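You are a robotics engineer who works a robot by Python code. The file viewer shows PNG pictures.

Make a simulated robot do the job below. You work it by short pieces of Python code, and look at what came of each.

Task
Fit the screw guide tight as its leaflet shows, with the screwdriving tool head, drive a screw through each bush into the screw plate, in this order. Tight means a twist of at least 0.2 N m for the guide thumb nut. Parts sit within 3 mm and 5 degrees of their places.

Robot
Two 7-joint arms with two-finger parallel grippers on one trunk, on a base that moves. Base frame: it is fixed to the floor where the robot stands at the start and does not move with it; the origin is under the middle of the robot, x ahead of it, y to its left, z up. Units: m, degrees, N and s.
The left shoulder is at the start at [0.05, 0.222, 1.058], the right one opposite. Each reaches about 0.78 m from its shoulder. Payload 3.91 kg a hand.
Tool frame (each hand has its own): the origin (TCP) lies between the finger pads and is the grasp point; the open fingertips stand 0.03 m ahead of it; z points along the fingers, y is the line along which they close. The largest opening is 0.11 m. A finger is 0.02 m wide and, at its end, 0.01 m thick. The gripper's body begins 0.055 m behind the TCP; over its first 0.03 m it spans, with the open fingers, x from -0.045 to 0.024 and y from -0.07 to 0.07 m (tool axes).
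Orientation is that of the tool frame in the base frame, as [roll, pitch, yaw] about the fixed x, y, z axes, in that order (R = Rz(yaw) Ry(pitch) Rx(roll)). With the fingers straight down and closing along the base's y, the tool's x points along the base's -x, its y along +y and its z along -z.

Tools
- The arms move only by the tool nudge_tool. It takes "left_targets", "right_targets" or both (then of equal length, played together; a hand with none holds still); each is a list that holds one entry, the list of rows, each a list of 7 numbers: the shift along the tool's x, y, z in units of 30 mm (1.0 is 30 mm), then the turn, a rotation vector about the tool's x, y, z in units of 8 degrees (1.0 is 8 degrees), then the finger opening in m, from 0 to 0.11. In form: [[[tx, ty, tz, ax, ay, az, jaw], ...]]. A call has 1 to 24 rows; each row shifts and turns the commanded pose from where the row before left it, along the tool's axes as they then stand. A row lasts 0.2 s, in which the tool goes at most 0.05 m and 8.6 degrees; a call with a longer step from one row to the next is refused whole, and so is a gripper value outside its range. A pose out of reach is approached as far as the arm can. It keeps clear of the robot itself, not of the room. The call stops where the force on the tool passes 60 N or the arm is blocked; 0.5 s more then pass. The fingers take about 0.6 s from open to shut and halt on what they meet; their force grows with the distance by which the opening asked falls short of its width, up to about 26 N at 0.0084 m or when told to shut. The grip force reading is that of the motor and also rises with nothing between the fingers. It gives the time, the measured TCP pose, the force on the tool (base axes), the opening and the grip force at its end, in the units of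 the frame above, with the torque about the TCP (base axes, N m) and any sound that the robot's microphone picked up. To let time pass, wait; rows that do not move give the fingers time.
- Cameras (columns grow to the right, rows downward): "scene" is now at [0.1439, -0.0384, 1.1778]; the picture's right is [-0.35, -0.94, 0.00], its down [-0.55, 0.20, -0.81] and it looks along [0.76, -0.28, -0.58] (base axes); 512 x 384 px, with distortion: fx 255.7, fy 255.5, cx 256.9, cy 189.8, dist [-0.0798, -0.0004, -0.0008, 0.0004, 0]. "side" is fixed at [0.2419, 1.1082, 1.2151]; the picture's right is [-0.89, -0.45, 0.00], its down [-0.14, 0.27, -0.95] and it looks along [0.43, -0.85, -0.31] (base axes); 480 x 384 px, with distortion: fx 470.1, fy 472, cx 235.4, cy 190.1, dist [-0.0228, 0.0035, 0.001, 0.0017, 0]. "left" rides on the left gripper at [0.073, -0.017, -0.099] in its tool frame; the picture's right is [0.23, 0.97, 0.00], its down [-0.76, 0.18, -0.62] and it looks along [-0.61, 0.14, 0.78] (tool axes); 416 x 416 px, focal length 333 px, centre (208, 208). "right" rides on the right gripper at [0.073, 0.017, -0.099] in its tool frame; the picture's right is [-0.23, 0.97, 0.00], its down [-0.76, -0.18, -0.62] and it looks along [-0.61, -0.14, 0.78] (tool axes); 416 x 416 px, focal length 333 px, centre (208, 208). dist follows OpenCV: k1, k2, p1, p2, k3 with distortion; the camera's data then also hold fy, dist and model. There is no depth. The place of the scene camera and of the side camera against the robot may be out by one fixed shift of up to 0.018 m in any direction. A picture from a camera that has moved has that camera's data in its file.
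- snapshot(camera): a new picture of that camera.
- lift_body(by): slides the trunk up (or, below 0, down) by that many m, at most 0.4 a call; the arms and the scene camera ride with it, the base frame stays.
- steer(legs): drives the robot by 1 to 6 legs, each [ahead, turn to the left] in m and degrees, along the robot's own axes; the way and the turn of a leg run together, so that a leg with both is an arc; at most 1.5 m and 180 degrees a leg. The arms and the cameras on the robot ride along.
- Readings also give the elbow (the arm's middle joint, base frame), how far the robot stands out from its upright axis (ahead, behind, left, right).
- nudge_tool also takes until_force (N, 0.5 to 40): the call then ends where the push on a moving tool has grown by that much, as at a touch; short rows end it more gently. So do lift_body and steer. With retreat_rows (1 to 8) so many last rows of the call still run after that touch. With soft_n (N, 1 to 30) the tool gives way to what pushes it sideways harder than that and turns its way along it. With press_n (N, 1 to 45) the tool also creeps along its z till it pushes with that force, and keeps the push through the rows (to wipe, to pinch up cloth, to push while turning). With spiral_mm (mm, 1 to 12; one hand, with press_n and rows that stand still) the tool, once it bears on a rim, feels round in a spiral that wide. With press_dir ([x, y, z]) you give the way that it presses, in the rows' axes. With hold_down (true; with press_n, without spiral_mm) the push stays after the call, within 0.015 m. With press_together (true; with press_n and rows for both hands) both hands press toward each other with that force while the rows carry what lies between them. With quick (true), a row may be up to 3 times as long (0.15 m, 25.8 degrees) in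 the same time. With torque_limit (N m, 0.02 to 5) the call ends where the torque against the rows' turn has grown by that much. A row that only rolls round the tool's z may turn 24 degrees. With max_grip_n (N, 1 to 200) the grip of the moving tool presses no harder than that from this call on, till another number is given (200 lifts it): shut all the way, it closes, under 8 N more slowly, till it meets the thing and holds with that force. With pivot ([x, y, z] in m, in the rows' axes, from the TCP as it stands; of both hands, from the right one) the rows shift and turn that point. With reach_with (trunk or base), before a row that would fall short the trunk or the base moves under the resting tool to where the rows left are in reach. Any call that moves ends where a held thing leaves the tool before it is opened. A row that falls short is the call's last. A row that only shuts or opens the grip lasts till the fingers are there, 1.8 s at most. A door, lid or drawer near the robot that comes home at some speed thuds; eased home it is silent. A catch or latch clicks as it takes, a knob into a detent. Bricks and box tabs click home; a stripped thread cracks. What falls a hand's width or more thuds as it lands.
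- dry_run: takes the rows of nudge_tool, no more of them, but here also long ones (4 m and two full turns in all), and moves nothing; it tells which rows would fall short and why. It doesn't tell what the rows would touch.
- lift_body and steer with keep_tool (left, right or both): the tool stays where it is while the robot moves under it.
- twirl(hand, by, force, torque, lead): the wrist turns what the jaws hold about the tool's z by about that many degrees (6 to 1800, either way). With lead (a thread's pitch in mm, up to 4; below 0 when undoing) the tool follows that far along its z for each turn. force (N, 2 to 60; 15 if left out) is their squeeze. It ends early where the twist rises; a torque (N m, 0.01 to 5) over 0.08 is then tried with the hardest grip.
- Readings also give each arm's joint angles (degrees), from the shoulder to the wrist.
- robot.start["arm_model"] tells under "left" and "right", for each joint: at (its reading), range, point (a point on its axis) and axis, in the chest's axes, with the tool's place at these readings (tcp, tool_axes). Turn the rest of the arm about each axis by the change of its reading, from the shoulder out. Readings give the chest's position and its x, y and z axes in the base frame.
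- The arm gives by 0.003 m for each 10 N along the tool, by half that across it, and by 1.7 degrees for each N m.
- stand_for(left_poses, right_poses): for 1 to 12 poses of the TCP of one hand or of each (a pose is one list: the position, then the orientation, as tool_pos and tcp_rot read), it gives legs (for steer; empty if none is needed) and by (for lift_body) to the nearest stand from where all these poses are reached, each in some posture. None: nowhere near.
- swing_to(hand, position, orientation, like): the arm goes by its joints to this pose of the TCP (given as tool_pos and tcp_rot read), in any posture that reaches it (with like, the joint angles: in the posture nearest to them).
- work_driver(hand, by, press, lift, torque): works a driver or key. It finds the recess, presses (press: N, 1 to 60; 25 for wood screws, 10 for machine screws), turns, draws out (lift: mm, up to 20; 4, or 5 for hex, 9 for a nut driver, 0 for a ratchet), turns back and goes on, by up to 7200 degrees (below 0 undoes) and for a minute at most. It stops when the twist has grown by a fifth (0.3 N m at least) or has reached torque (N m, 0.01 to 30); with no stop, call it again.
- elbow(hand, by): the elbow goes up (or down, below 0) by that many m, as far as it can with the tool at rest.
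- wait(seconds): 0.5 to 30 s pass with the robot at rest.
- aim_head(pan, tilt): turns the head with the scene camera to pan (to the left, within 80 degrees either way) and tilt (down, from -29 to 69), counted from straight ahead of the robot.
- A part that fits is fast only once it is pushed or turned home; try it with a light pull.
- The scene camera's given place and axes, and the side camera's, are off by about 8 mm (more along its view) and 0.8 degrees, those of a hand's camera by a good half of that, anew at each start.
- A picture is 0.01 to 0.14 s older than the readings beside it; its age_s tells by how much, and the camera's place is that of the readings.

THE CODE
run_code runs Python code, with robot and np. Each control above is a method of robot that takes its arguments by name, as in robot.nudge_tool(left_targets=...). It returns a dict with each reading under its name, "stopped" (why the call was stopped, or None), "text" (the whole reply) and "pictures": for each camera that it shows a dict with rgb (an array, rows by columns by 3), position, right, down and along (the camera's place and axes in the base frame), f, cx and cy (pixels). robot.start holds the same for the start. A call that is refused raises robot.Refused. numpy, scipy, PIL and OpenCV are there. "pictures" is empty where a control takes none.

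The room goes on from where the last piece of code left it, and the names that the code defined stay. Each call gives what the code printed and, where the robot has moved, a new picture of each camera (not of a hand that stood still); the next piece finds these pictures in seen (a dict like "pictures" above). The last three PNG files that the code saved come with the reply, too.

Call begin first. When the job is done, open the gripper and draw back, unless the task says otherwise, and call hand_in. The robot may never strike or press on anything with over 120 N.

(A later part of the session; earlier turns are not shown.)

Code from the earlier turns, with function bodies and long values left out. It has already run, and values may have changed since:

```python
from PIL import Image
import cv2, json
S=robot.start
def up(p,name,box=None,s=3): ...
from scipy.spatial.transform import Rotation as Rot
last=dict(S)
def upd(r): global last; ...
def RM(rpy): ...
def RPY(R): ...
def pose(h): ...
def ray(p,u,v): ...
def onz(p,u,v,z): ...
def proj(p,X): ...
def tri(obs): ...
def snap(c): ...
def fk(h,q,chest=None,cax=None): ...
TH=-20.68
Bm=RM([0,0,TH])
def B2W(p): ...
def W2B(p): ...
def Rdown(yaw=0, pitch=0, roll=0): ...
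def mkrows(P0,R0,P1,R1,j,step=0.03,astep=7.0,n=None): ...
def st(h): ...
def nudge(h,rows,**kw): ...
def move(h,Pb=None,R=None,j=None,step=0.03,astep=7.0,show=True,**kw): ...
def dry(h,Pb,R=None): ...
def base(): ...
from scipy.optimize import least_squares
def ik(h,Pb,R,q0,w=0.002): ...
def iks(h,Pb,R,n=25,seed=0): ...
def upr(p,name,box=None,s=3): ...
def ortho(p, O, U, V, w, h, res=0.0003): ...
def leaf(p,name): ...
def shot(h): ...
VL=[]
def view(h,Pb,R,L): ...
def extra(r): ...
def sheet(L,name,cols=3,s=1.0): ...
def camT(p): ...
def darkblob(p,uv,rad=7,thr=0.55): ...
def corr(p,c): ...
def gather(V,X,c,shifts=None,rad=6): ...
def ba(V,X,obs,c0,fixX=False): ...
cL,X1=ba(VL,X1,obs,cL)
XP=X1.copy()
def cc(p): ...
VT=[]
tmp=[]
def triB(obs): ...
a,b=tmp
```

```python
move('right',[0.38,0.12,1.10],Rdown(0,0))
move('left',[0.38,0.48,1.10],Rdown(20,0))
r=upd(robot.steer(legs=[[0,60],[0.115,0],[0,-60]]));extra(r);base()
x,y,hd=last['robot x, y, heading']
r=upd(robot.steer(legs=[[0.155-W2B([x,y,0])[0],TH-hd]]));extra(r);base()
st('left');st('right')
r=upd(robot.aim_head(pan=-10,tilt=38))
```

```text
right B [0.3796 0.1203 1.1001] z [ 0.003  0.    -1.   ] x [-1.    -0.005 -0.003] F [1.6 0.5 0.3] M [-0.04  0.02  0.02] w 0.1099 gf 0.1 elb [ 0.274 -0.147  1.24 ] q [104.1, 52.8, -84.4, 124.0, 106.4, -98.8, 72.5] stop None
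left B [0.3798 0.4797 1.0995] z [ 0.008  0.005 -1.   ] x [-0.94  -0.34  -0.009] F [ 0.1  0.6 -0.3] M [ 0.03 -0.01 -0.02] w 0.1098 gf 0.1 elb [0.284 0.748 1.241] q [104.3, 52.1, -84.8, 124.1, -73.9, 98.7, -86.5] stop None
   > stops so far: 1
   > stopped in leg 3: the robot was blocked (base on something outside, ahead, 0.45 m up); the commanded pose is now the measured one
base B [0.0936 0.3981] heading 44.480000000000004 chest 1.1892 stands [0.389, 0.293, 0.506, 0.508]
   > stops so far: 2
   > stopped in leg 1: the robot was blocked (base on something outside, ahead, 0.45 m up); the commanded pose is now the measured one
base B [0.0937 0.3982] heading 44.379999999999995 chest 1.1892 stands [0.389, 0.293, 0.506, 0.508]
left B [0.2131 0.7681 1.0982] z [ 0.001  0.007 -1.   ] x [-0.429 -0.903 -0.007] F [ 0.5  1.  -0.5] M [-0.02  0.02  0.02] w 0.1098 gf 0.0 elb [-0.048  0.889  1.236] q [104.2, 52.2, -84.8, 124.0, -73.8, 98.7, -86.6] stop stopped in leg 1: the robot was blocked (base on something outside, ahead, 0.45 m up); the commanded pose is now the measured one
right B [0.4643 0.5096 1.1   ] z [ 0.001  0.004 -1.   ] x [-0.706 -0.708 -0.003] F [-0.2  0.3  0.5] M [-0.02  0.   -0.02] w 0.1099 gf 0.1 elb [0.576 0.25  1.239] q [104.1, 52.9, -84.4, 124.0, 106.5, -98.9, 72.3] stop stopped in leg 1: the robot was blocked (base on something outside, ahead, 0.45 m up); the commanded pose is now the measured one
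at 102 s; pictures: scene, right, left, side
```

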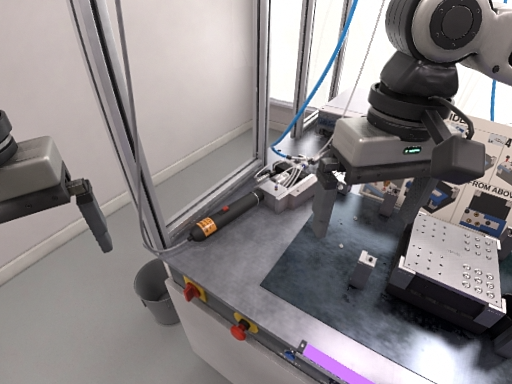

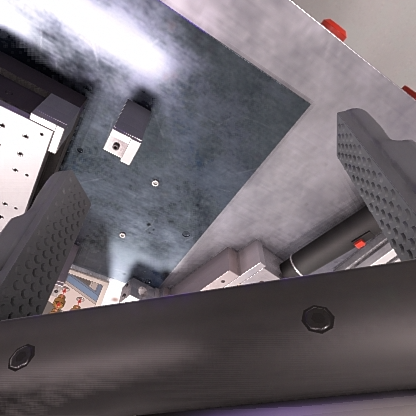

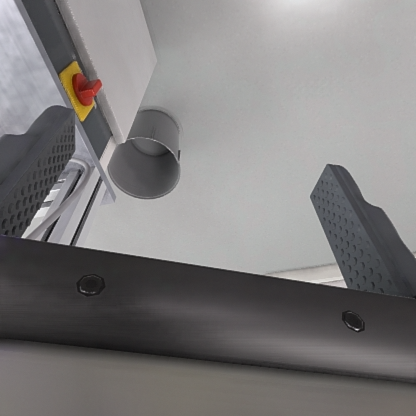

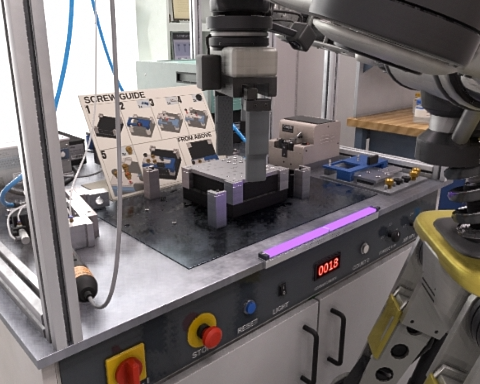

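```python
def drive(legs):
    for l in legs:
        r=upd(robot.steer(legs=[l]));extra(r);base()
        if r['stopped']: raise RuntimeError(r['stopped'])
drive([[-0.09,0],[0,42],[0.115,0]])
x,y,hd=last['robot x, y, heading']
drive([[0,TH-hd]])
r=upd(robot.aim_head(pan=0,tilt=62))
```

```text
> stops so far: 2
base B [0.0292 0.3397] heading 44.58 chest 1.1905 stands [0.389, 0.293, 0.506, 0.509]
   > stops so far: 2
base B [0.0322 0.3381] heading 86.28 chest 1.1887 stands [0.389, 0.293, 0.506, 0.509]
   > stops so far: 2
base B [0.0408 0.4518] heading 86.78 chest 1.1899 stands [0.39, 0.293, 0.506, 0.509]
   > stops so far: 2
base B [0.0362 0.4526] heading -0.019999999999999574 chest 1.1899 stands [0.39, 0.293, 0.506, 0.509]
at 113 s; pictures: scene, right, left, side
```

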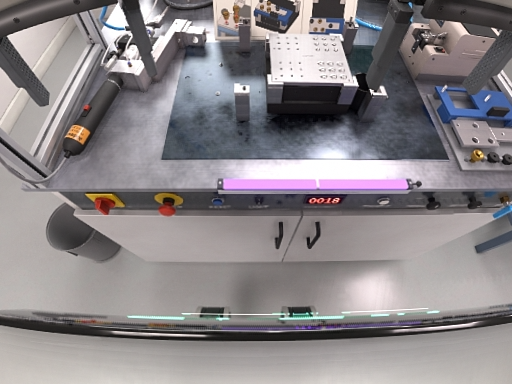

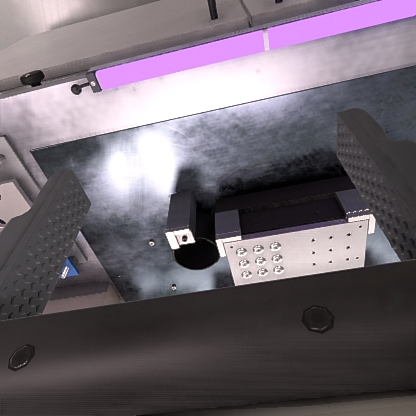

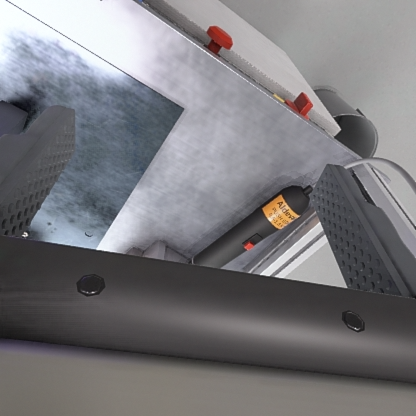

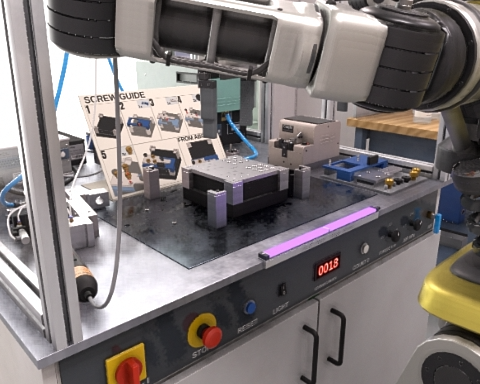

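```python
def extra(r):
    keys=set(S.keys())|{'stops so far'}
    for l in r['text'].split('\n'):
        if l.split(':')[0] not in keys and 'joints allow a turn' not in l: print('   >',l)
print('mat corner',triB([(cc(VT[0]),958/3,254/3),(cc(VT[1]),861/3,38/3)]))
print('switch',triB([(cc(VT[0]),897/3,743/3),(cc(VT[1]),565/3,574/3),(cc(VT[2]),1123/3,291/3)]))
def onzB(p,u,v,z): return W2B(onz(p,u,v,z)).round(4)
print('L post',onzB(cc(VT[1]),868/3,612/3,0.803),onzB(cc(VT[1]),935/3,605/3,0.803))
p=S['pictures']['right']
print('R post',onzB(p,405/3,112/3,0.803),onzB(p,405/3,215/3,0.803),'corner',onzB(p,240/3,85/3,0.803))
st('left');st('right')
```

```text
mat corner (array([0.4655, 0.6582, 0.8069]), [0.0, 0.0])
switch (array([0.5726, 0.8418, 0.8474]), [1.1, 2.0, 1.6])
L post [0.4327 0.8978 0.803 ] [0.4014 0.8948 0.803 ]
R post [ 0.3969 -0.2442  0.803 ] [ 0.4369 -0.2444  0.803 ] corner [ 0.3955 -0.3085  0.803 ]
left B [0.3787 0.6334 1.0993] z [ 0.004  0.003 -1.   ] x [-0.94  -0.342 -0.005] F [ 0.4  0.5 -0.3] M [-0.01 -0.03  0.03] w 0.1098 gf 0.0 elb [0.282 0.899 1.24 ] q [104.0, 52.1, -84.7, 123.9, -73.9, 98.8, -86.6] stop None
right B [0.379  0.2716 1.0992] z [ 0.005  0.002 -1.   ] x [-1.    -0.01  -0.005] F [-0.1  1.1  0.1] M [ 0.   -0.01  0.01] w 0.1099 gf 0.0 elb [0.277 0.007 1.241] q [104.0, 52.9, -84.3, 124.0, 106.4, -98.9, 72.2] stop None
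at 113 s; pictures: none, as the robot has not moved
```

```python
move('left',[0.54,0.68,1.10],Rdown(0,0))
r=upd(robot.elbow(hand='left',by=0.10));extra(r);st('left')
```

```text
left B [0.5395 0.68   1.0984] z [ 0.    -0.003 -1.   ] x [-1.    -0.001  0.   ] F [-0.5  0.5 -0.2] M [ 0.03 -0.01  0.  ] w 0.1098 gf 0.0 elb [0.319 0.854 1.23 ] q [100.7, 41.4, -87.1, 83.4, -83.0, 100.7, -137.0] stop None
left B [0.5396 0.6799 1.099 ] z [ 0.003 -0.    -1.   ] x [-1.     0.006 -0.003] F [ 0.1 -0.1  1.1] M [ 0.04 -0.01  0.01] w 0.1098 gf 0.1 elb [0.294 0.828 1.335] q [127.3, 34.3, -129.9, 83.7, -57.8, 78.8, -144.8] stop None
at 116 s; pictures: scene, left, side
```

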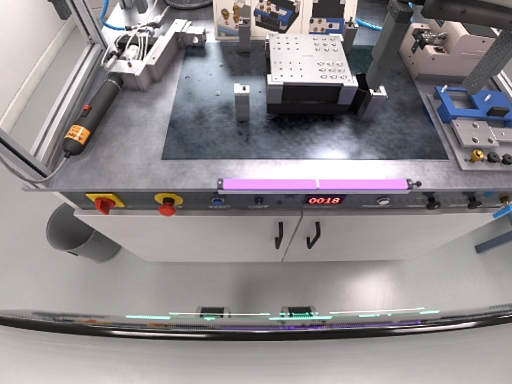

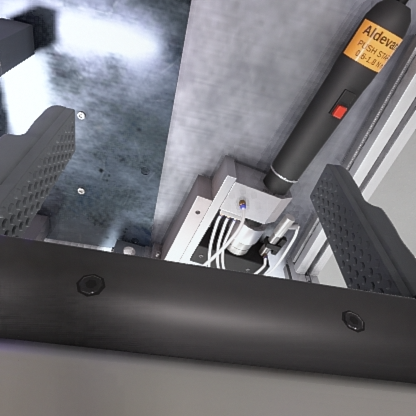

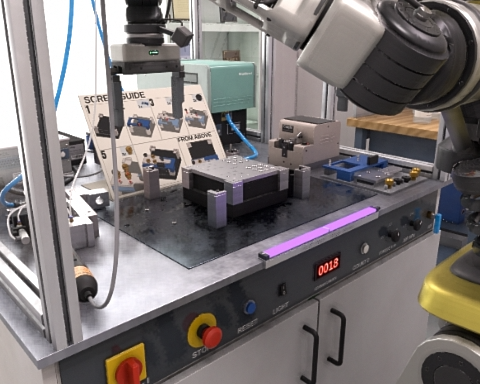

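```python
move('left',[0.58,0.65,1.10],Rdown(20,0))
r=upd(robot.elbow(hand='left',by=0.06));extra(r);st('left')
if W2B(last['left_elbow'])[1]<0.78:
    drive([[0.075,0]])
r=upd(robot.aim_head(pan=-25,tilt=40))
st('left');st('right')
```

```text
left B [0.5812 0.6496 1.0999] z [-0.007 -0.001 -1.   ] x [-0.939 -0.345  0.007] F [-0.7 -0.3  0.2] M [ 0.01 -0.01 -0.02] w 0.1098 gf 0.0 elb [0.333 0.791 1.314] q [118.8, 26.3, -122.5, 68.7, -59.1, 83.8, -126.7] stop None
   > left hand out of reach, approached as far as the arm can: row 1
left B [0.5811 0.6494 1.0999] z [-0.003 -0.001 -1.   ] x [-0.938 -0.347  0.003] F [-0.3  0.5  0. ] M [-0.01 -0.04  0.01] w 0.1098 gf 0.0 elb [0.323 0.761 1.353] q [127.7, 19.0, -142.4, 69.0, -41.5, 74.8, -133.7] stop None
   > stopped in leg 1: the robot was blocked (base on something outside, ahead, 0.43 m up); the commanded pose is now the measured one
base B [0.0972 0.4542] heading -0.21999999999999886 chest 1.1898 stands [0.592, 0.293, 0.38, 0.509]
Traceback (most recent call last):
  File "code27", line 5, in <module>
    drive([[0.075,0]])
    ~~~~~^^^^^^^^^^^^^
  File "code24", line 5, in drive
    if r['stopped']: raise RuntimeError(r['stopped'])
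                     ^^^^^^^^^^^^^^^^^^^^^^^^^^^^^^^^
RuntimeError: stopped in leg 1: the robot was blocked (base on something outside, ahead, 0.43 m up); the commanded pose is now the measured one
at 121 s; pictures: scene, right, left, side
```

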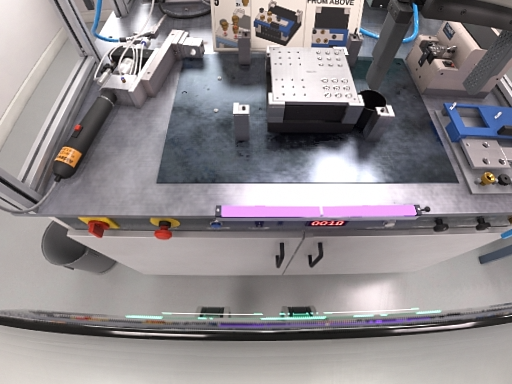

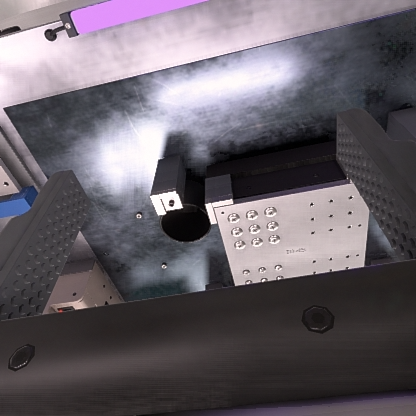

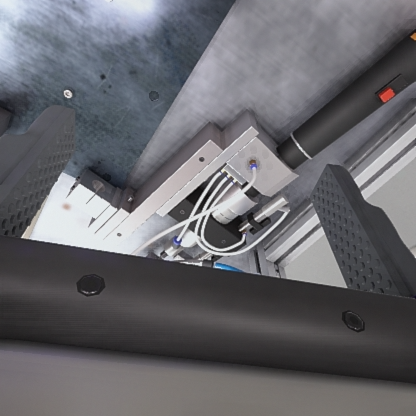

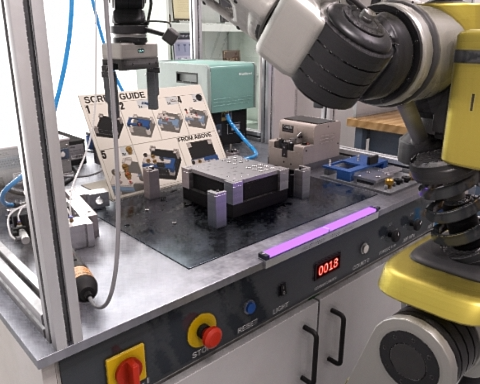

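```python
drive([[-0.07,0]])
move('left',[0.31,0.70,1.08],Rdown(10,0))
drive([[0,25],[-0.11,0],[0,-25]])
x,y,hd=last['robot x, y, heading']
drive([[0.072-W2B([x,y,0])[0],0],[0,25]])
r=upd(robot.aim_head(pan=-50,tilt=38))
st('left');st('right')
```

```text
base B [0.0248 0.4545] heading 0.0799999999999983 chest 1.1904 stands [0.593, 0.293, 0.38, 0.509]
left B [0.3099 0.6983 1.0797] z [ 0.007  0.001 -1.   ] x [-0.984 -0.178 -0.007] F [-0.2  0.7 -0.2] M [ 0.03 -0.02 -0.04] w 0.1098 gf 0.1 elb [0.165 0.951 1.274] q [138.7, 69.7, -122.4, 138.4, -69.6, 87.8, -105.9] stop None
base B [0.0294 0.4548] heading 24.58 chest 1.1901 stands [0.387, 0.293, 0.561, 0.508]
base B [-0.0702  0.4127] heading 24.68 chest 1.1892 stands [0.387, 0.293, 0.56, 0.509]
base B [-0.0752  0.407 ] heading -0.21999999999999886 chest 1.1892 stands [0.387, 0.293, 0.561, 0.509]
base B [0.0784 0.4062] heading -0.3200000000000003 chest 1.19 stands [0.387, 0.293, 0.56, 0.509]
base B [0.0796 0.4109] heading 24.68 chest 1.19 stands [0.387, 0.293, 0.56, 0.509]
left B [0.2305 0.7497 1.0796] z [ 0.005  0.002 -1.   ] x [-0.817 -0.576 -0.005] F [-0.1  0.7  0.7] M [ 0.03 -0.01  0.  ] w 0.1098 gf 0.0 elb [-0.006  0.915  1.273] q [138.5, 69.6, -122.2, 138.1, -69.5, 87.9, -106.0] stop None
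right B [0.4623 0.3845 1.0993] z [ 0.004  0.004 -1.   ] x [-0.903 -0.429 -0.005] F [ 0.   0.8 -0.4] M [ 0.04 -0.01  0.02] w 0.1099 gf 0.1 elb [0.48  0.101 1.24 ] q [103.8, 53.0, -84.3, 124.0, 106.3, -98.9, 72.2] stop None
at 135 s; pictures: scene, right, left, side
```

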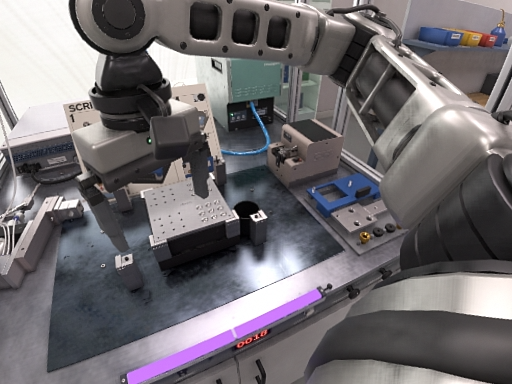

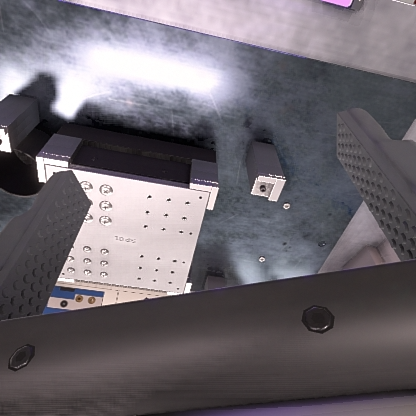

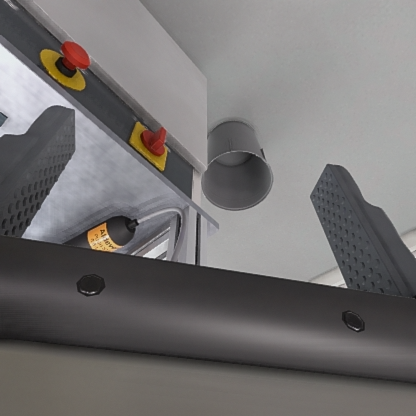

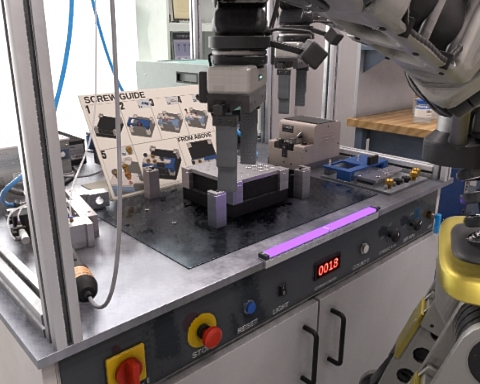

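```python
VR=[]
view('right',[0.61,0.36,1.03],Rdown(0,0),VR)
view('right',[0.58,0.36,1.0],Rdown(0,20),VR)
view('right',[0.64,0.37,0.98],Rdown(45,0),VR)
view('right',[0.65,0.36,1.02],Rdown(90,0),VR)
view('right',[0.66,0.43,1.02],Rdown(90,-20),VR)
view('right',[0.68,0.36,1.01],Rdown(170,0),VR)
view('right',[0.65,0.38,0.98],Rdown(20,-15),VR)
view('right',[0.64,0.39,1.02],Rdown(-45,0),VR)
view('right',[0.66,0.38,1.0],Rdown(-85,0),VR)
view('right',[0.63,0.37,0.98],Rdown(0,0),VR)
def overlay(V,X,c,name,cols=4,s=0.9):
    out=[]
    for p in V:
        im=cv2.resize(np.ascontiguousarray(p['rgb'][:320]),None,fx=s,fy=s)
        for uv in proj(corr(p,c),X): cv2.circle(im,(int(uv[0]*s),int(uv[1]*s)),3,(255,0,0),1)
        out.append(im)
    sheet(out,name,cols=cols)
overlay(VR,XP,np.zeros(6),'a0.png',cols=3,s=1.2)
```

```text
right B [0.6095 0.3601 1.0295] z [-0.004 -0.005 -1.   ] x [-1.     0.002  0.003] F [0.2 0.1 0.4] M [-0.02 -0.01  0.02] w 0.1099 gf 0.1 elb [0.485 0.101 1.201] q [93.9, 53.5, -89.7, 96.9, 92.7, -93.4, 68.4] stop None
right B [0.5804 0.36   1.0011] z [ 0.35   0.006 -0.937] x [-0.937  0.004 -0.35 ] F [ 0.  -0.4 -0.2] M [ 0.02 -0.02 -0.02] w 0.1099 gf 0.1 elb [0.469 0.075 1.196] q [91.8, 59.3, -95.0, 119.9, 68.6, -84.9, 87.0] stop None
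right B [0.6405 0.371  0.9793] z [-0.005  0.    -1.   ] x [-0.709 -0.706  0.003] F [1.2 0.1 0.4] M [ 0.04  0.01 -0.03] w 0.1099 gf 0.0 elb [0.495 0.126 1.192] q [89.8, 48.8, -94.6, 87.3, 90.4, -85.4, 18.2] stop None
right B [0.65   0.358  1.0202] z [-0.009 -0.    -1.   ] x [ 0.003 -1.     0.   ] F [ 0.1  0.5 -0.9] M [-0.04 -0.01 -0.01] w 0.1099 gf 0.0 elb [0.491 0.122 1.2  ] q [92.9, 49.9, -91.2, 85.6, 92.1, -91.4, -29.8] stop None
right B [0.6603 0.4319 1.0202] z [ 0.005 -0.345 -0.938] x [-0.002 -0.938  0.345] F [-0.1 -0.7 -1.1] M [ 0.04 -0.03 -0.02] w 0.1099 gf 0.1 elb [0.509 0.25  1.211] q [94.4, 24.2, -97.3, 63.0, 86.6, -104.8, -27.8] stop None
right B [0.681  0.3606 1.0087] z [-0.001  0.002 -1.   ] x [ 0.985 -0.171 -0.002] F [ 0.1  0.4 -0.5] M [ 0.02 -0.02 -0.01] w 0.1099 gf 0.0 elb [0.501 0.134 1.201] q [90.9, 46.5, -91.2, 76.6, 90.8, -89.4, -115.3] stop None
right B [0.6487 0.3795 0.9807] z [-0.242 -0.087 -0.966] x [-0.912 -0.321  0.257] F [-0.8 -0.2 -0.3] M [-0.01  0.02  0.  ] w 0.1099 gf 0.1 elb [0.508 0.176 1.187] q [86.0, 38.2, -91.1, 66.9, 96.7, -97.9, 34.3] stop None
right B [0.6401 0.3895 1.02  ] z [ 0.    -0.002 -1.   ] x [-0.714  0.7   -0.002] F [-0.1 -0.6 -0.3] M [-0.01  0.04  0.02] w 0.1099 gf 0.0 elb [0.499 0.14  1.206] q [91.2, 45.9, -90.2, 85.9, 90.8, -90.8, 109.1] stop None
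right B [0.659 0.38  1.   ] z [-0.005  0.001 -1.   ] x [-0.083  0.997  0.002] F [ 0.5 -0.   0.3] M [-0.02  0.02  0.02] w 0.1099 gf 0.1 elb [0.499 0.142 1.199] q [88.2, 45.4, -90.1, 80.7, 89.2, -88.5, 145.3] stop None
right B [0.6304 0.3704 0.9789] z [ 0.003  0.005 -1.   ] x [-1.    -0.001 -0.003] F [-0.6  0.5 -1.4] M [-0.05 -0.04  0.03] w 0.1099 gf 0.1 elb [0.49  0.117 1.193] q [86.8, 50.2, -92.2, 90.5, 87.9, -84.9, 65.1] stop None
at 162 s; pictures: scene, right, side, a0.png
```

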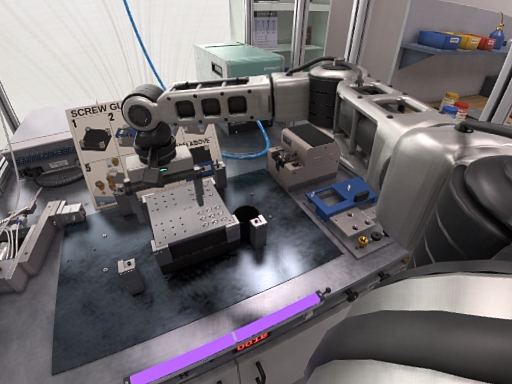

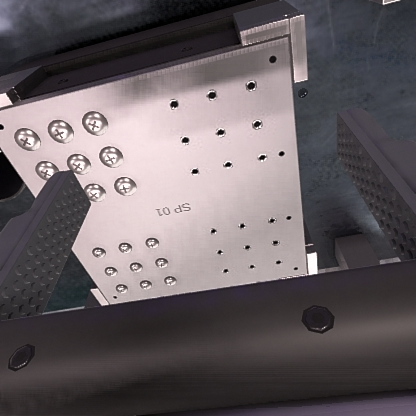

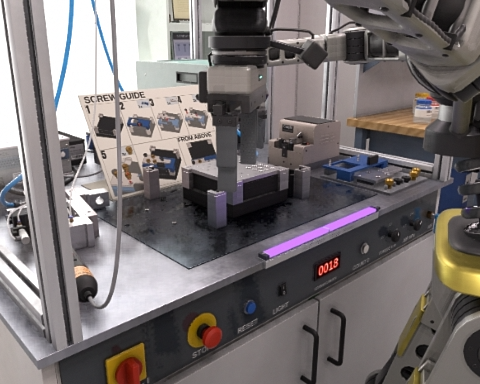

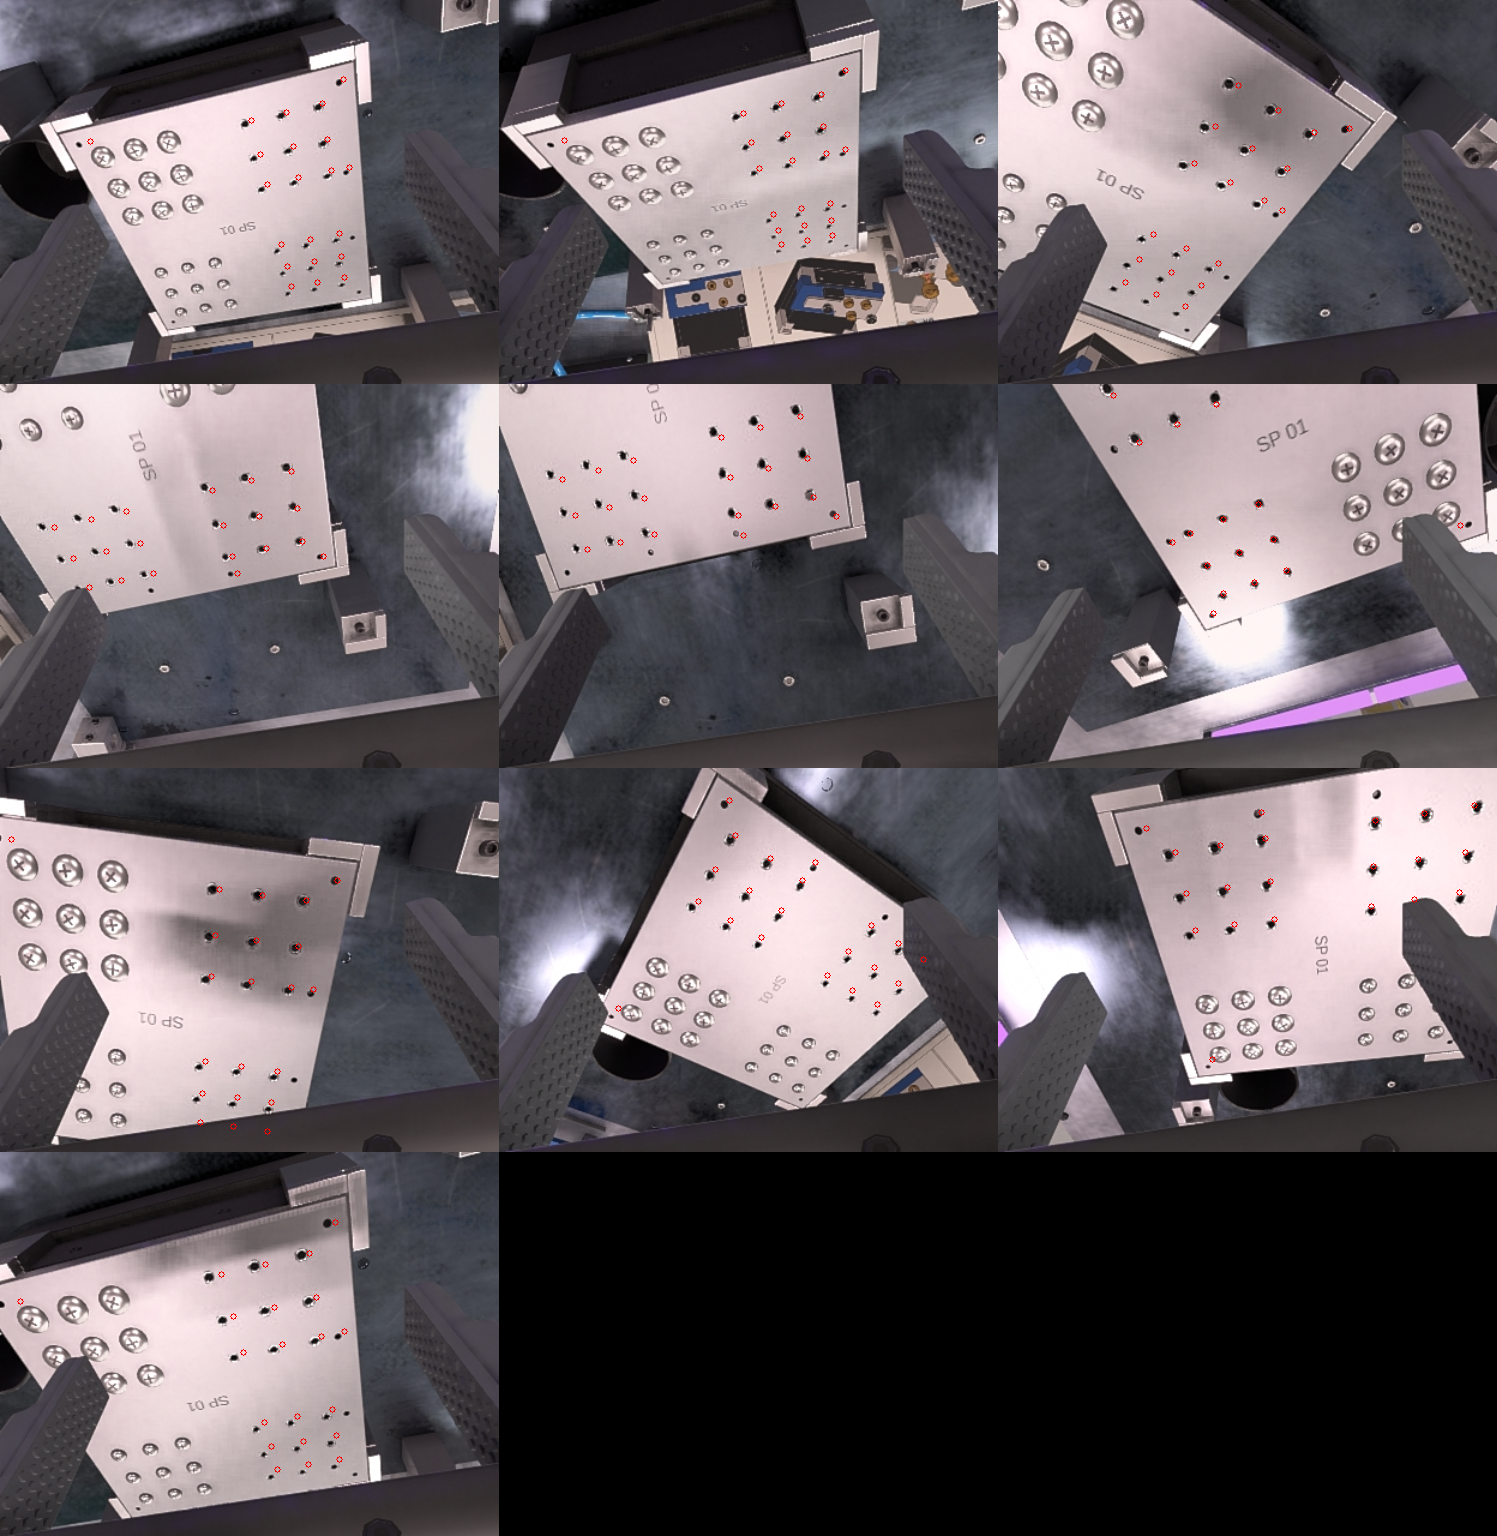

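```python
sh=[(-4,3),(-4,3),(-7,0),(-5,-1),(-6,-2),(0,-1),(-3,3),(-3,5),(-3,4),(-7,3)]
obs=gather(VR,XP,np.zeros(6),sh)
cR,X2=ba(VR,XP,obs,np.zeros(6),fixX=True)
obs=gather(VR,XP,cR)
cR,X2=ba(VR,XP,obs,cR)
obs=gather(VR,X2,cR)
cR7,X2b=ba(VR,X2,obs,np.r_[cR,0])
print((W2B(X2b)-W2B(XP))*1000)
```

```text
0 20 [ 0.55 -0.35] [0.67 0.43]
1 20 [ 0.17 -0.81] [0.24 0.7 ]
2 11 [0.52 0.4 ] [0.58 0.62]
3 14 [0.72 2.58] [0.71 1.16]
4 14 [1.38 3.7 ] [0.66 1.13]
5 11 [-4.94  1.86] [0.45 0.54]
6 11 [-3.25  0.9 ] [0.61 0.5 ]
7 18 [-1.11 -2.7 ] [0.32 1.19]
8 10 [-1.75 -1.98] [0.6 0.9]
9 19 [ 1.1  -0.34] [0.84 0.6 ]
c [ 6.5091 -0.0573  7.0914] [ 0.6789 -0.3705 -1.1512] []
0 21 [ 0.16 -0.32] [0.19 0.27]
1 20 [-0.6   0.13] [0.23 0.13]
2 20 [-0.1  -0.65] [0.37 0.27]
3 18 [0.38 0.44] [0.16 0.39]
4 13 [-0.31  0.1 ] [0.19 0.11]
5 2 [-0.97  0.31] [0.16 0.04]
6 11 [-3.05  0.54] [0.23 0.43]
7 11 [-0.49 -0.74] [0.21 0.2 ]
8 11 [0.67 0.37] [0.14 0.18]
9 20 [1.24 0.18] [0.33 0.22]
c [4.5363 1.9075 4.8279] [ 0.7187 -0.5849  0.5471] []
0 21 [ 0.23 -0.27] [0.15 0.25]
1 21 [-0.57  0.08] [0.2  0.15]
2 20 [-0.12 -0.77] [0.4 0.2]
3 19 [0.44 0.27] [0.2  0.35]
4 20 [-0.28  0.  ] [0.22 0.12]
5 15 [-0.6   0.28] [0.2  0.31]
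6 9 [-2.91  0.7 ] [0.18 0.32]
7 18 [-0.44 -0.69] [0.17 0.21]
8 19 [0.94 0.59] [0.41 0.25]
9 19 [1.33 0.18] [0.25 0.23]
c [4.2504 2.3454 4.6305] [ 0.8674 -0.584   0.6659] [0.0034]
[[ 0.0833 -1.8097  2.5795]
 [ 0.5038 -1.5664  2.6488]
 [ 0.9894 -1.1518  2.6138]
 [ 0.2944 -2.1872  2.4087]
 [ 0.7438 -1.9766  2.3719]
 [ 1.1105 -1.7427  2.444 ]
 [ 0.485  -2.582   2.1331]
 [ 0.8712 -2.2615  2.069 ]
 [ 1.2607 -2.0486  2.2488]
 [ 1.1055 -1.0007  2.7842]
 [ 1.5707 -2.012   2.174 ]
 [-1.6754 -2.7009  1.9229]
 [ 0.7949 -3.5531  1.7091]
 [ 1.1849 -3.3344  1.9389]
 [ 1.4221 -3.1076  2.24  ]
 [ 1.4765 -4.1961  1.4537]
 [ 1.5827 -3.7023  1.497 ]
 [ 2.0119 -3.4559  1.5385]
 [-0.2512 -4.2112  3.2107]
 [ 1.9351 -4.0959  1.4421]
 [ 2.371  -3.8616  1.0781]]
at 162 s; pictures: none, as the robot has not moved
```

```python
def pert(p,d):
    # perturb the tool pose about its TCP
    q=dict(p);Rd=Rot.from_rotvec(d[3:]).as_matrix()
    q['position']=p['P']+Rd@(np.array(p['position'])-p['P'])+d[:3]
    for k in ['right','down','along']: q[k]=Rd@np.array(p[k])
    return q
def ba2(V,X,obs,c0,sp=0.0005,sr=np.radians(0.15),spx=0.2):
    nv=len(V);nx=X.size
    I=np.array([o[0] for o in obs]);K=np.array([o[1] for o in obs]);Bv=np.array([o[2] for o in obs])
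    def f(x):
        c=x[:6];XX=x[6:6+nx].reshape(-1,3);D=x[6+nx:].reshape(-1,6)
        UV=np.array([proj(corr(pert(p,D[i]),c),XX) for i,p in enumerate(V)])
        return np.r_[((UV[I,K]-Bv)/spx).ravel(),(D[:,:3]/sp).ravel(),(D[:,3:]/sr).ravel(),(XX-X).ravel()/0.02]
    s=least_squares(f,np.r_[c0,X.ravel(),np.zeros(6*nv)],loss='soft_l1',f_scale=2,x_scale=0.001)
    D=s.x[6+nx:].reshape(-1,6);cov=np.linalg.inv(s.jac.T@s.jac);sd=np.sqrt(np.diag(cov))
    print('rms px',np.sqrt(np.mean((s.fun[:2*len(obs)]*spx)**2)))
    print(np.c_[D[:,:3]*1000,np.degrees(D[:,3:])].round(2))
    print('c',s.x[:3]*1000,np.degrees(s.x[3:6]),'sd',sd[:3]*1000,np.degrees(sd[3:6]),'X sd',sd[6:9]*1000)
    return s.x[:6],s.x[6:6+nx].reshape(-1,3)
obs=gather(VR,X2b,cR7[:6])
cR,XR=ba2(VR,X2b,obs,cR7[:6]);print(W2B(XR))
obsL=gather(VL,XP,cL)
cL2,XL=ba2(VL,XP,obsL,cL);print(W2B(XL)[:12])
```

```text
rms px 0.08384925042922496
[[-0.28  0.36 -0.05  0.02  0.08 -0.02]
 [-0.   -0.2  -1.01 -0.1  -0.03 -0.04]
 [ 0.21 -0.2  -1.    0.12  0.03  0.15]
 [-0.26  0.39 -0.09  0.    0.02  0.  ]
 [-0.12  0.16  0.39  0.01  0.    0.  ]
 [ 0.12  0.28  0.35  0.02  0.03 -0.01]
 [-0.07 -1.54  1.03 -0.13 -0.01 -0.08]
 [-0.43  0.31 -0.18  0.05  0.05 -0.  ]
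 [ 0.3  -0.88  0.1  -0.03  0.01  0.01]
 [ 0.58  0.53  0.24  0.09 -0.02 -0.01]]
c [ 3.4542 -1.0655  5.9033] [ 0.2043 -0.3591  0.5004] sd [0.5594 0.9814 2.2156] [0.0926 0.2029 0.2575] X sd [0.3311 0.3022 1.0859]
[[0.6257 0.354  0.891 ]
 [0.6259 0.3758 0.8909]
 [0.6261 0.3976 0.891 ]
 [0.6486 0.3538 0.891 ]
 [0.6488 0.3756 0.8908]
 [0.6491 0.3974 0.8907]
 [0.6714 0.3537 0.8909]
 [0.6716 0.3753 0.8908]
 [0.6718 0.3973 0.8909]
 [0.6152 0.4107 0.8914]
 [0.6718 0.4092 0.8915]
 [0.6138 0.2518 0.8913]
 [0.725  0.3532 0.8908]
 [0.7252 0.375  0.8908]
 [0.7254 0.3968 0.8909]
 [0.7478 0.353  0.8909]
 [0.7481 0.3748 0.8908]
 [0.7484 0.3966 0.8908]
 [0.7707 0.3528 0.8909]
 [0.7709 0.3746 0.8909]
 [0.7712 0.3964 0.8908]]
rms px 0.07076661643758178
[[-0.04 -0.02 -0.16 -0.04 -0.    0.08]
 [-0.42 -0.1   0.11 -0.03  0.09  0.03]
 [ 0.17  0.09 -0.3   0.02  0.01  0.07]
 [-0.25  0.09  0.42 -0.02  0.05  0.04]
 [ 0.37  0.04 -0.8   0.06 -0.06 -0.08]
 [ 0.11 -0.41  0.29 -0.02 -0.01 -0.05]
 [ 0.14  0.17 -0.42  0.05 -0.04 -0.08]
 [-0.46  0.1   0.71 -0.    0.02 -0.03]
 [ 0.25 -0.3  -0.35  0.01  0.05  0.04]
 [ 0.07  0.33  0.47  0.03 -0.16  0.03]]
c [ 0.2235  2.8296 -1.5531] [ 0.1886  0.8468 -0.1365] sd [0.7313 0.9998 1.5525] [0.13   0.2405 0.2941] X sd [0.3171 0.3366 1.2504]
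[[0.6257 0.3557 0.8899]
 [0.6256 0.3776 0.8898]
 [0.6254 0.3993 0.8899]
 [0.6487 0.3558 0.8899]
 [0.6485 0.3777 0.8899]
 [0.6485 0.3996 0.8897]
 [0.6716 0.356  0.8899]
 [0.6714 0.3778 0.89  ]
 [0.6713 0.3997 0.8899]
 [0.6142 0.4125 0.8903]
 [0.671  0.4119 0.8905]
 [0.6154 0.253  0.8904]]
at 162 s; pictures: none, as the robot has not moved
```

```python
CAL={'left':cL2,'right':cR}
EST={};NE={}
def meas(h): return np.array(last[h+'_tool_pos'],float), RM(last[h+'_tcp_rot'])
def reset(h): EST[h]=meas(h);NE[h]=1
def pose(h): return EST[h][0].copy(),EST[h][1].copy()
for h in ['left','right']: reset(h)
def fuse(h,P,R):
    Pm,Rm=meas(h);dr=Rot.from_matrix(Rm@R.T).as_rotvec()
    if np.linalg.norm(Pm-P)>0.003 or np.degrees(np.linalg.norm(dr))>1.0: reset(h);return
    NE[h]=min(NE[h]+1,5);g=1/NE[h]
    EST[h]=(P+g*(Pm-P),Rot.from_rotvec(g*dr).as_matrix()@R)
def nudge(h,rows,**kw):
    P,R=pose(h)
    r=upd(robot.nudge_tool(**{h+'_targets':[rows]},**kw)); extra(r)
    for w in rows:
        P=P+R@(np.array(w[:3])*0.03);R=R@Rot.from_rotvec(np.radians(np.array(w[3:6])*8)).as_matrix()
    if r['stopped'] or any(k in kw for k in ['press_n','soft_n','pivot']): reset(h)
    else: fuse(h,P,R)
    return r
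def postgap(h):
    P,R,pts=fk(h,last[h+'_joint angles']);pts=W2B(pts)
    c=np.array([0.417,-0.262]) if h=='right' else np.array([0.417,0.917])
    L=np.vstack([pts[1]+(pts[3]-pts[1])*s for s in np.linspace(0,1,10)]+[pts[3]+(pts[5]-pts[3])*s for s in np.linspace(0,1,10)])
    return round(float(np.linalg.norm(np.clip(np.abs(L[:,:2]-c)-0.022,0,None),axis=1).min()),3)
def st(h):
    P,R=pose(h);Rb=Bm.T@R;Pm,_=meas(h)
    print(h,'B',W2B(P),'meas-est',(W2B(Pm-P)*1000).round(1),'z',Rb[:,2].round(3),'yaw %.2f'%np.degrees(np.arctan2(-Rb[0,1],Rb[1,1])),'F',W2B(last[h+'_force']).round(1),'M',W2B(last[h+'_moment']).round(2),'w',last[h+'_grip_width'],'gf',last[h+'_gripper_force'],'q',[int(x) for x in last[h+'_joint angles']],'gap',postgap(h),'stop',last.get('stopped'))
def wait(s=0.5):
    r=upd(robot.wait(seconds=s));extra(r);return r
def shot(h):
    r=robot.snapshot(camera=h); p=dict(r['pictures'][h]); P,R=pose(h); p['P']=P;p['R']=R;p['h']=h; return p
def drive(legs,**kw):
    for l in legs:
        r=upd(robot.steer(legs=[l],**kw));extra(r);base();reset('left');reset('right')
        if r['stopped']: raise RuntimeError(r['stopped'])
def lift(by,**kw):
    r=upd(robot.lift_body(by=by,**kw));extra(r);base();reset('left');reset('right');return r
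TV=[]
move('right',[0.58,0.30,1.05],Rdown(0,0))
view('right',[0.50,-0.05,1.03],Rdown(0,0),TV)
view('right',[0.44,-0.08,0.98],Rdown(0,0),TV)
view('right',[0.53,-0.08,0.97],Rdown(0,0),TV)
view('right',[0.54,-0.04,0.98],Rdown(-70,0),TV)
view('right',[0.48,-0.08,0.96],Rdown(-90,0),TV)
sheet(TV,'a0.png',cols=3,s=1.2)
```

```text
right B [0.5798 0.3003 1.0502] meas-est [-0.2  0.3  0.2] z [ 0.002  0.001 -1.   ] yaw -0.01 F [-0.5 -0.2 -1.5] M [-0.    0.03  0.  ] w 0.1099 gf 0.0 q [94, 66, -87, 108, 93, -95, 66] gap 0.285 stop None
right B [ 0.5005 -0.0505  1.0307] meas-est [ 1.  -0.9  1.3] z [ 0.001  0.001 -1.   ] yaw -0.01 F [ 0.1 -0.4  0.6] M [-0.01  0.02 -0.02] w 0.1099 gf 0.1 q [93, 118, -84, 101, 90, -98, 8] gap 0.181 stop None
right B [ 0.4404 -0.0801  0.9805] meas-est [ 1.1 -0.4  1.4] z [ 0.001  0.    -1.   ] yaw 0.02 F [ 0.  -0.9 -0.5] M [ 0.   -0.03 -0.05] w 0.1099 gf 0.1 q [94, 130, -93, 106, 87, -90, 0] gap 0.159 stop None
right B [ 0.5301 -0.0799  0.9702] meas-est [0.2 0.5 0.7] z [-0.  0. -1.] yaw -0.00 F [ 0.5  0.8 -0.6] M [-0.03 -0.    0.03] w 0.1099 gf 0.0 q [93, 113, -95, 90, 88, -87, 2] gap 0.163 stop None
right B [ 0.5402 -0.0399  0.9801] meas-est [0.8 0.5 0.3] z [-0.002 -0.001 -1.   ] yaw -69.98 F [-0.1  0.1 -0.8] M [ 0.    0.   -0.02] w 0.1099 gf 0.0 q [98, 110, -98, 95, 86, -90, 79] gap 0.185 stop None
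right B [ 0.4802 -0.08    0.9604] meas-est [0.6 0.1 1.5] z [ 0.    -0.002 -1.   ] yaw -89.98 F [-0.2 -0.7  0.6] M [-0.01  0.05 -0.01] w 0.1099 gf 0.1 q [97, 123, -99, 100, 84, -87, 92] gap 0.163 stop None
at 174 s; pictures: scene, right, side, a0.png
```

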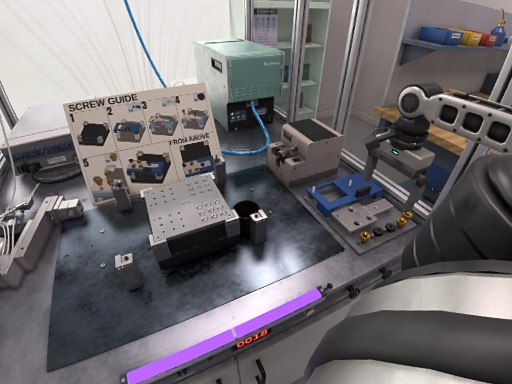

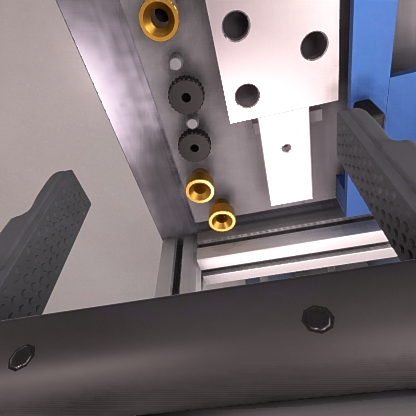

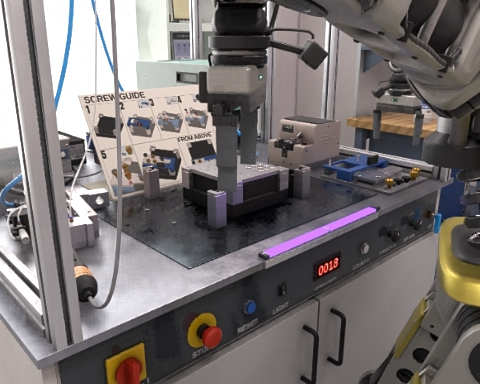

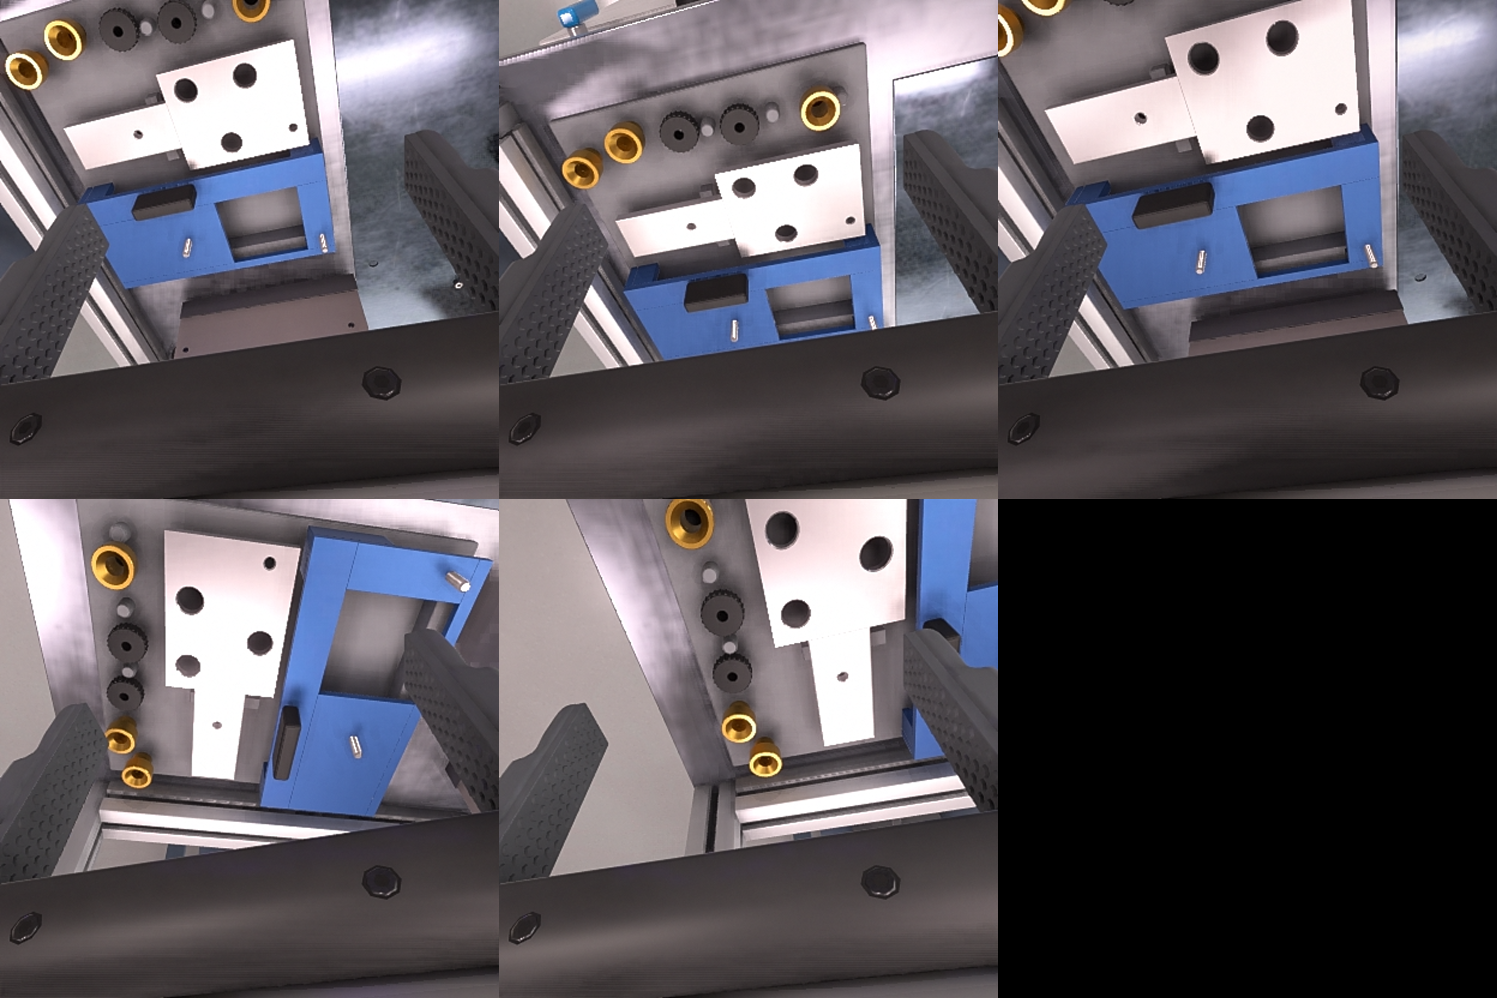

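```python
T=[cc(p) for p in TV]
def sp(i,x,y,cols=3,s=1.2):
    w=int(round(416*s));return (T[i],(x-(i%cols)*w+0.5)/s-0.5,(y-(i//cols)*w+0.5)/s-0.5)
print('gp hole tab',triB([sp(0,138,134),sp(1,691,226),sp(2,1140,118),sp(3,217,725),sp(4,842,677)]))
print('gp hole corner',triB([sp(0,293,127),sp(1,850,220),sp(2,1341,109),sp(3,270,563)]))
print('gp big rear',triB([sp(0,231,142),sp(1,786,233),sp(2,1260,129),sp(3,260,643),sp(4,876,554)]))
print('nut1',triB([sp(0,176,22),sp(1,739,127),sp(3,126,645),sp(4,722,615)]))
print('nut2',triB([sp(0,118,31),sp(1,679,134),sp(3,124,696),sp(4,732,677)]))
print('bush1',triB([sp(1,820,111),sp(3,113,568),sp(4,689,523)]))
print('bush2',triB([sp(0,63,40),sp(1,623,145),sp(3,120,741),sp(4,738,728)]))
print('bush3',triB([sp(0,23,72),sp(1,580,173),sp(3,137,776),sp(4,765,764)]))
print('stud mid top',triB([sp(0,186,254),sp(1,734,338),sp(2,1199,270),sp(3,357,754)]))
print('stud left top',triB([sp(0,324,249),sp(2,1374,264),sp(3,465,587)]))
print('bridge FL top',triB([sp(0,321,153),sp(1,879,239),sp(2,1378,143),sp(3,314,538)]))
print('tray FL',triB([sp(1,865,43)]+[(cc(dict(S['pictures']['right'],h='right')),944/3,294/3)]))
def plan(p,x0,x1,y0,y1,z,res=0.0002,grid=0.01):
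    # up = +bx, left = +by
    im=ortho(p,[x1,y1,z],[0,-1,0],[-1,0,0],y1-y0,x1-x0,res).copy()
    if grid:
        for x in np.arange(np.ceil(x0/grid)*grid,x1,grid):
            r=int(round((x1-x)/res));cv2.line(im,(0,r),(8,r),(255,0,0),1);cv2.putText(im,'%.0f'%(x*1000),(10,r+4),0,0.4,(255,0,0),1)
            for y in np.arange(np.ceil(y0/grid)*grid,y1,grid):
                cv2.circle(im,(int(round((y1-y)/res)),r),1,(255,0,0),-1)
        for y in np.arange(np.ceil(y0/grid)*grid,y1,grid):
            c=int(round((y1-y)/res));cv2.line(im,(c,0),(c,8),(255,0,0),1);cv2.putText(im,'%.0f'%(y*1000),(c-14,20),0,0.4,(255,0,0),1)
    return im
def save(im,n): Image.fromarray(im).save(n)
up(TV[2],'a0.png',box=(30,100,340,290),s=4.5)
up(TV[3],'a1.png',box=(60,0,416,290),s=4)
```

```text
gp hole tab (array([ 0.5303, -0.1449,  0.8293]), [0.9, 1.2, 0.7, 0.2, 0.8])
gp hole corner (array([ 0.5529, -0.0277,  0.83  ]), [0.9, 1.4, 0.9, 0.4])
gp big rear (array([ 0.554 , -0.0767,  0.8292]), [1.2, 1.0, 0.8, 0.3, 1.0])
nut1 (array([ 0.4664, -0.0909,  0.8243]), [1.1, 1.4, 0.8, 0.9])
nut2 (array([ 0.4618, -0.1306,  0.825 ]), [0.9, 0.8, 0.6, 0.8])
bush1 (array([ 0.4654, -0.0398,  0.8343]), [0.7, 0.7, 0.2])
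bush2 (array([ 0.4574, -0.1659,  0.8328]), [1.1, 0.9, 0.1, 0.2])
bush3 (array([ 0.4685, -0.2023,  0.8329]), [0.6, 1.4, 1.0, 0.3])
stud mid top (array([ 0.6298, -0.1371,  0.8587]), [0.6, 1.1, 0.3, 0.3])
stud left top (array([ 0.653 , -0.0201,  0.8586]), [1.0, 0.8, 0.9])
bridge FL top (array([ 0.5745, -0.0097,  0.8362]), [0.6, 2.2, 2.3, 1.1])
tray FL (array([ 0.4444, -0.0028,  0.7929]), [0.3, 0.3])
at 174 s; pictures: a0.png, a1.png
```

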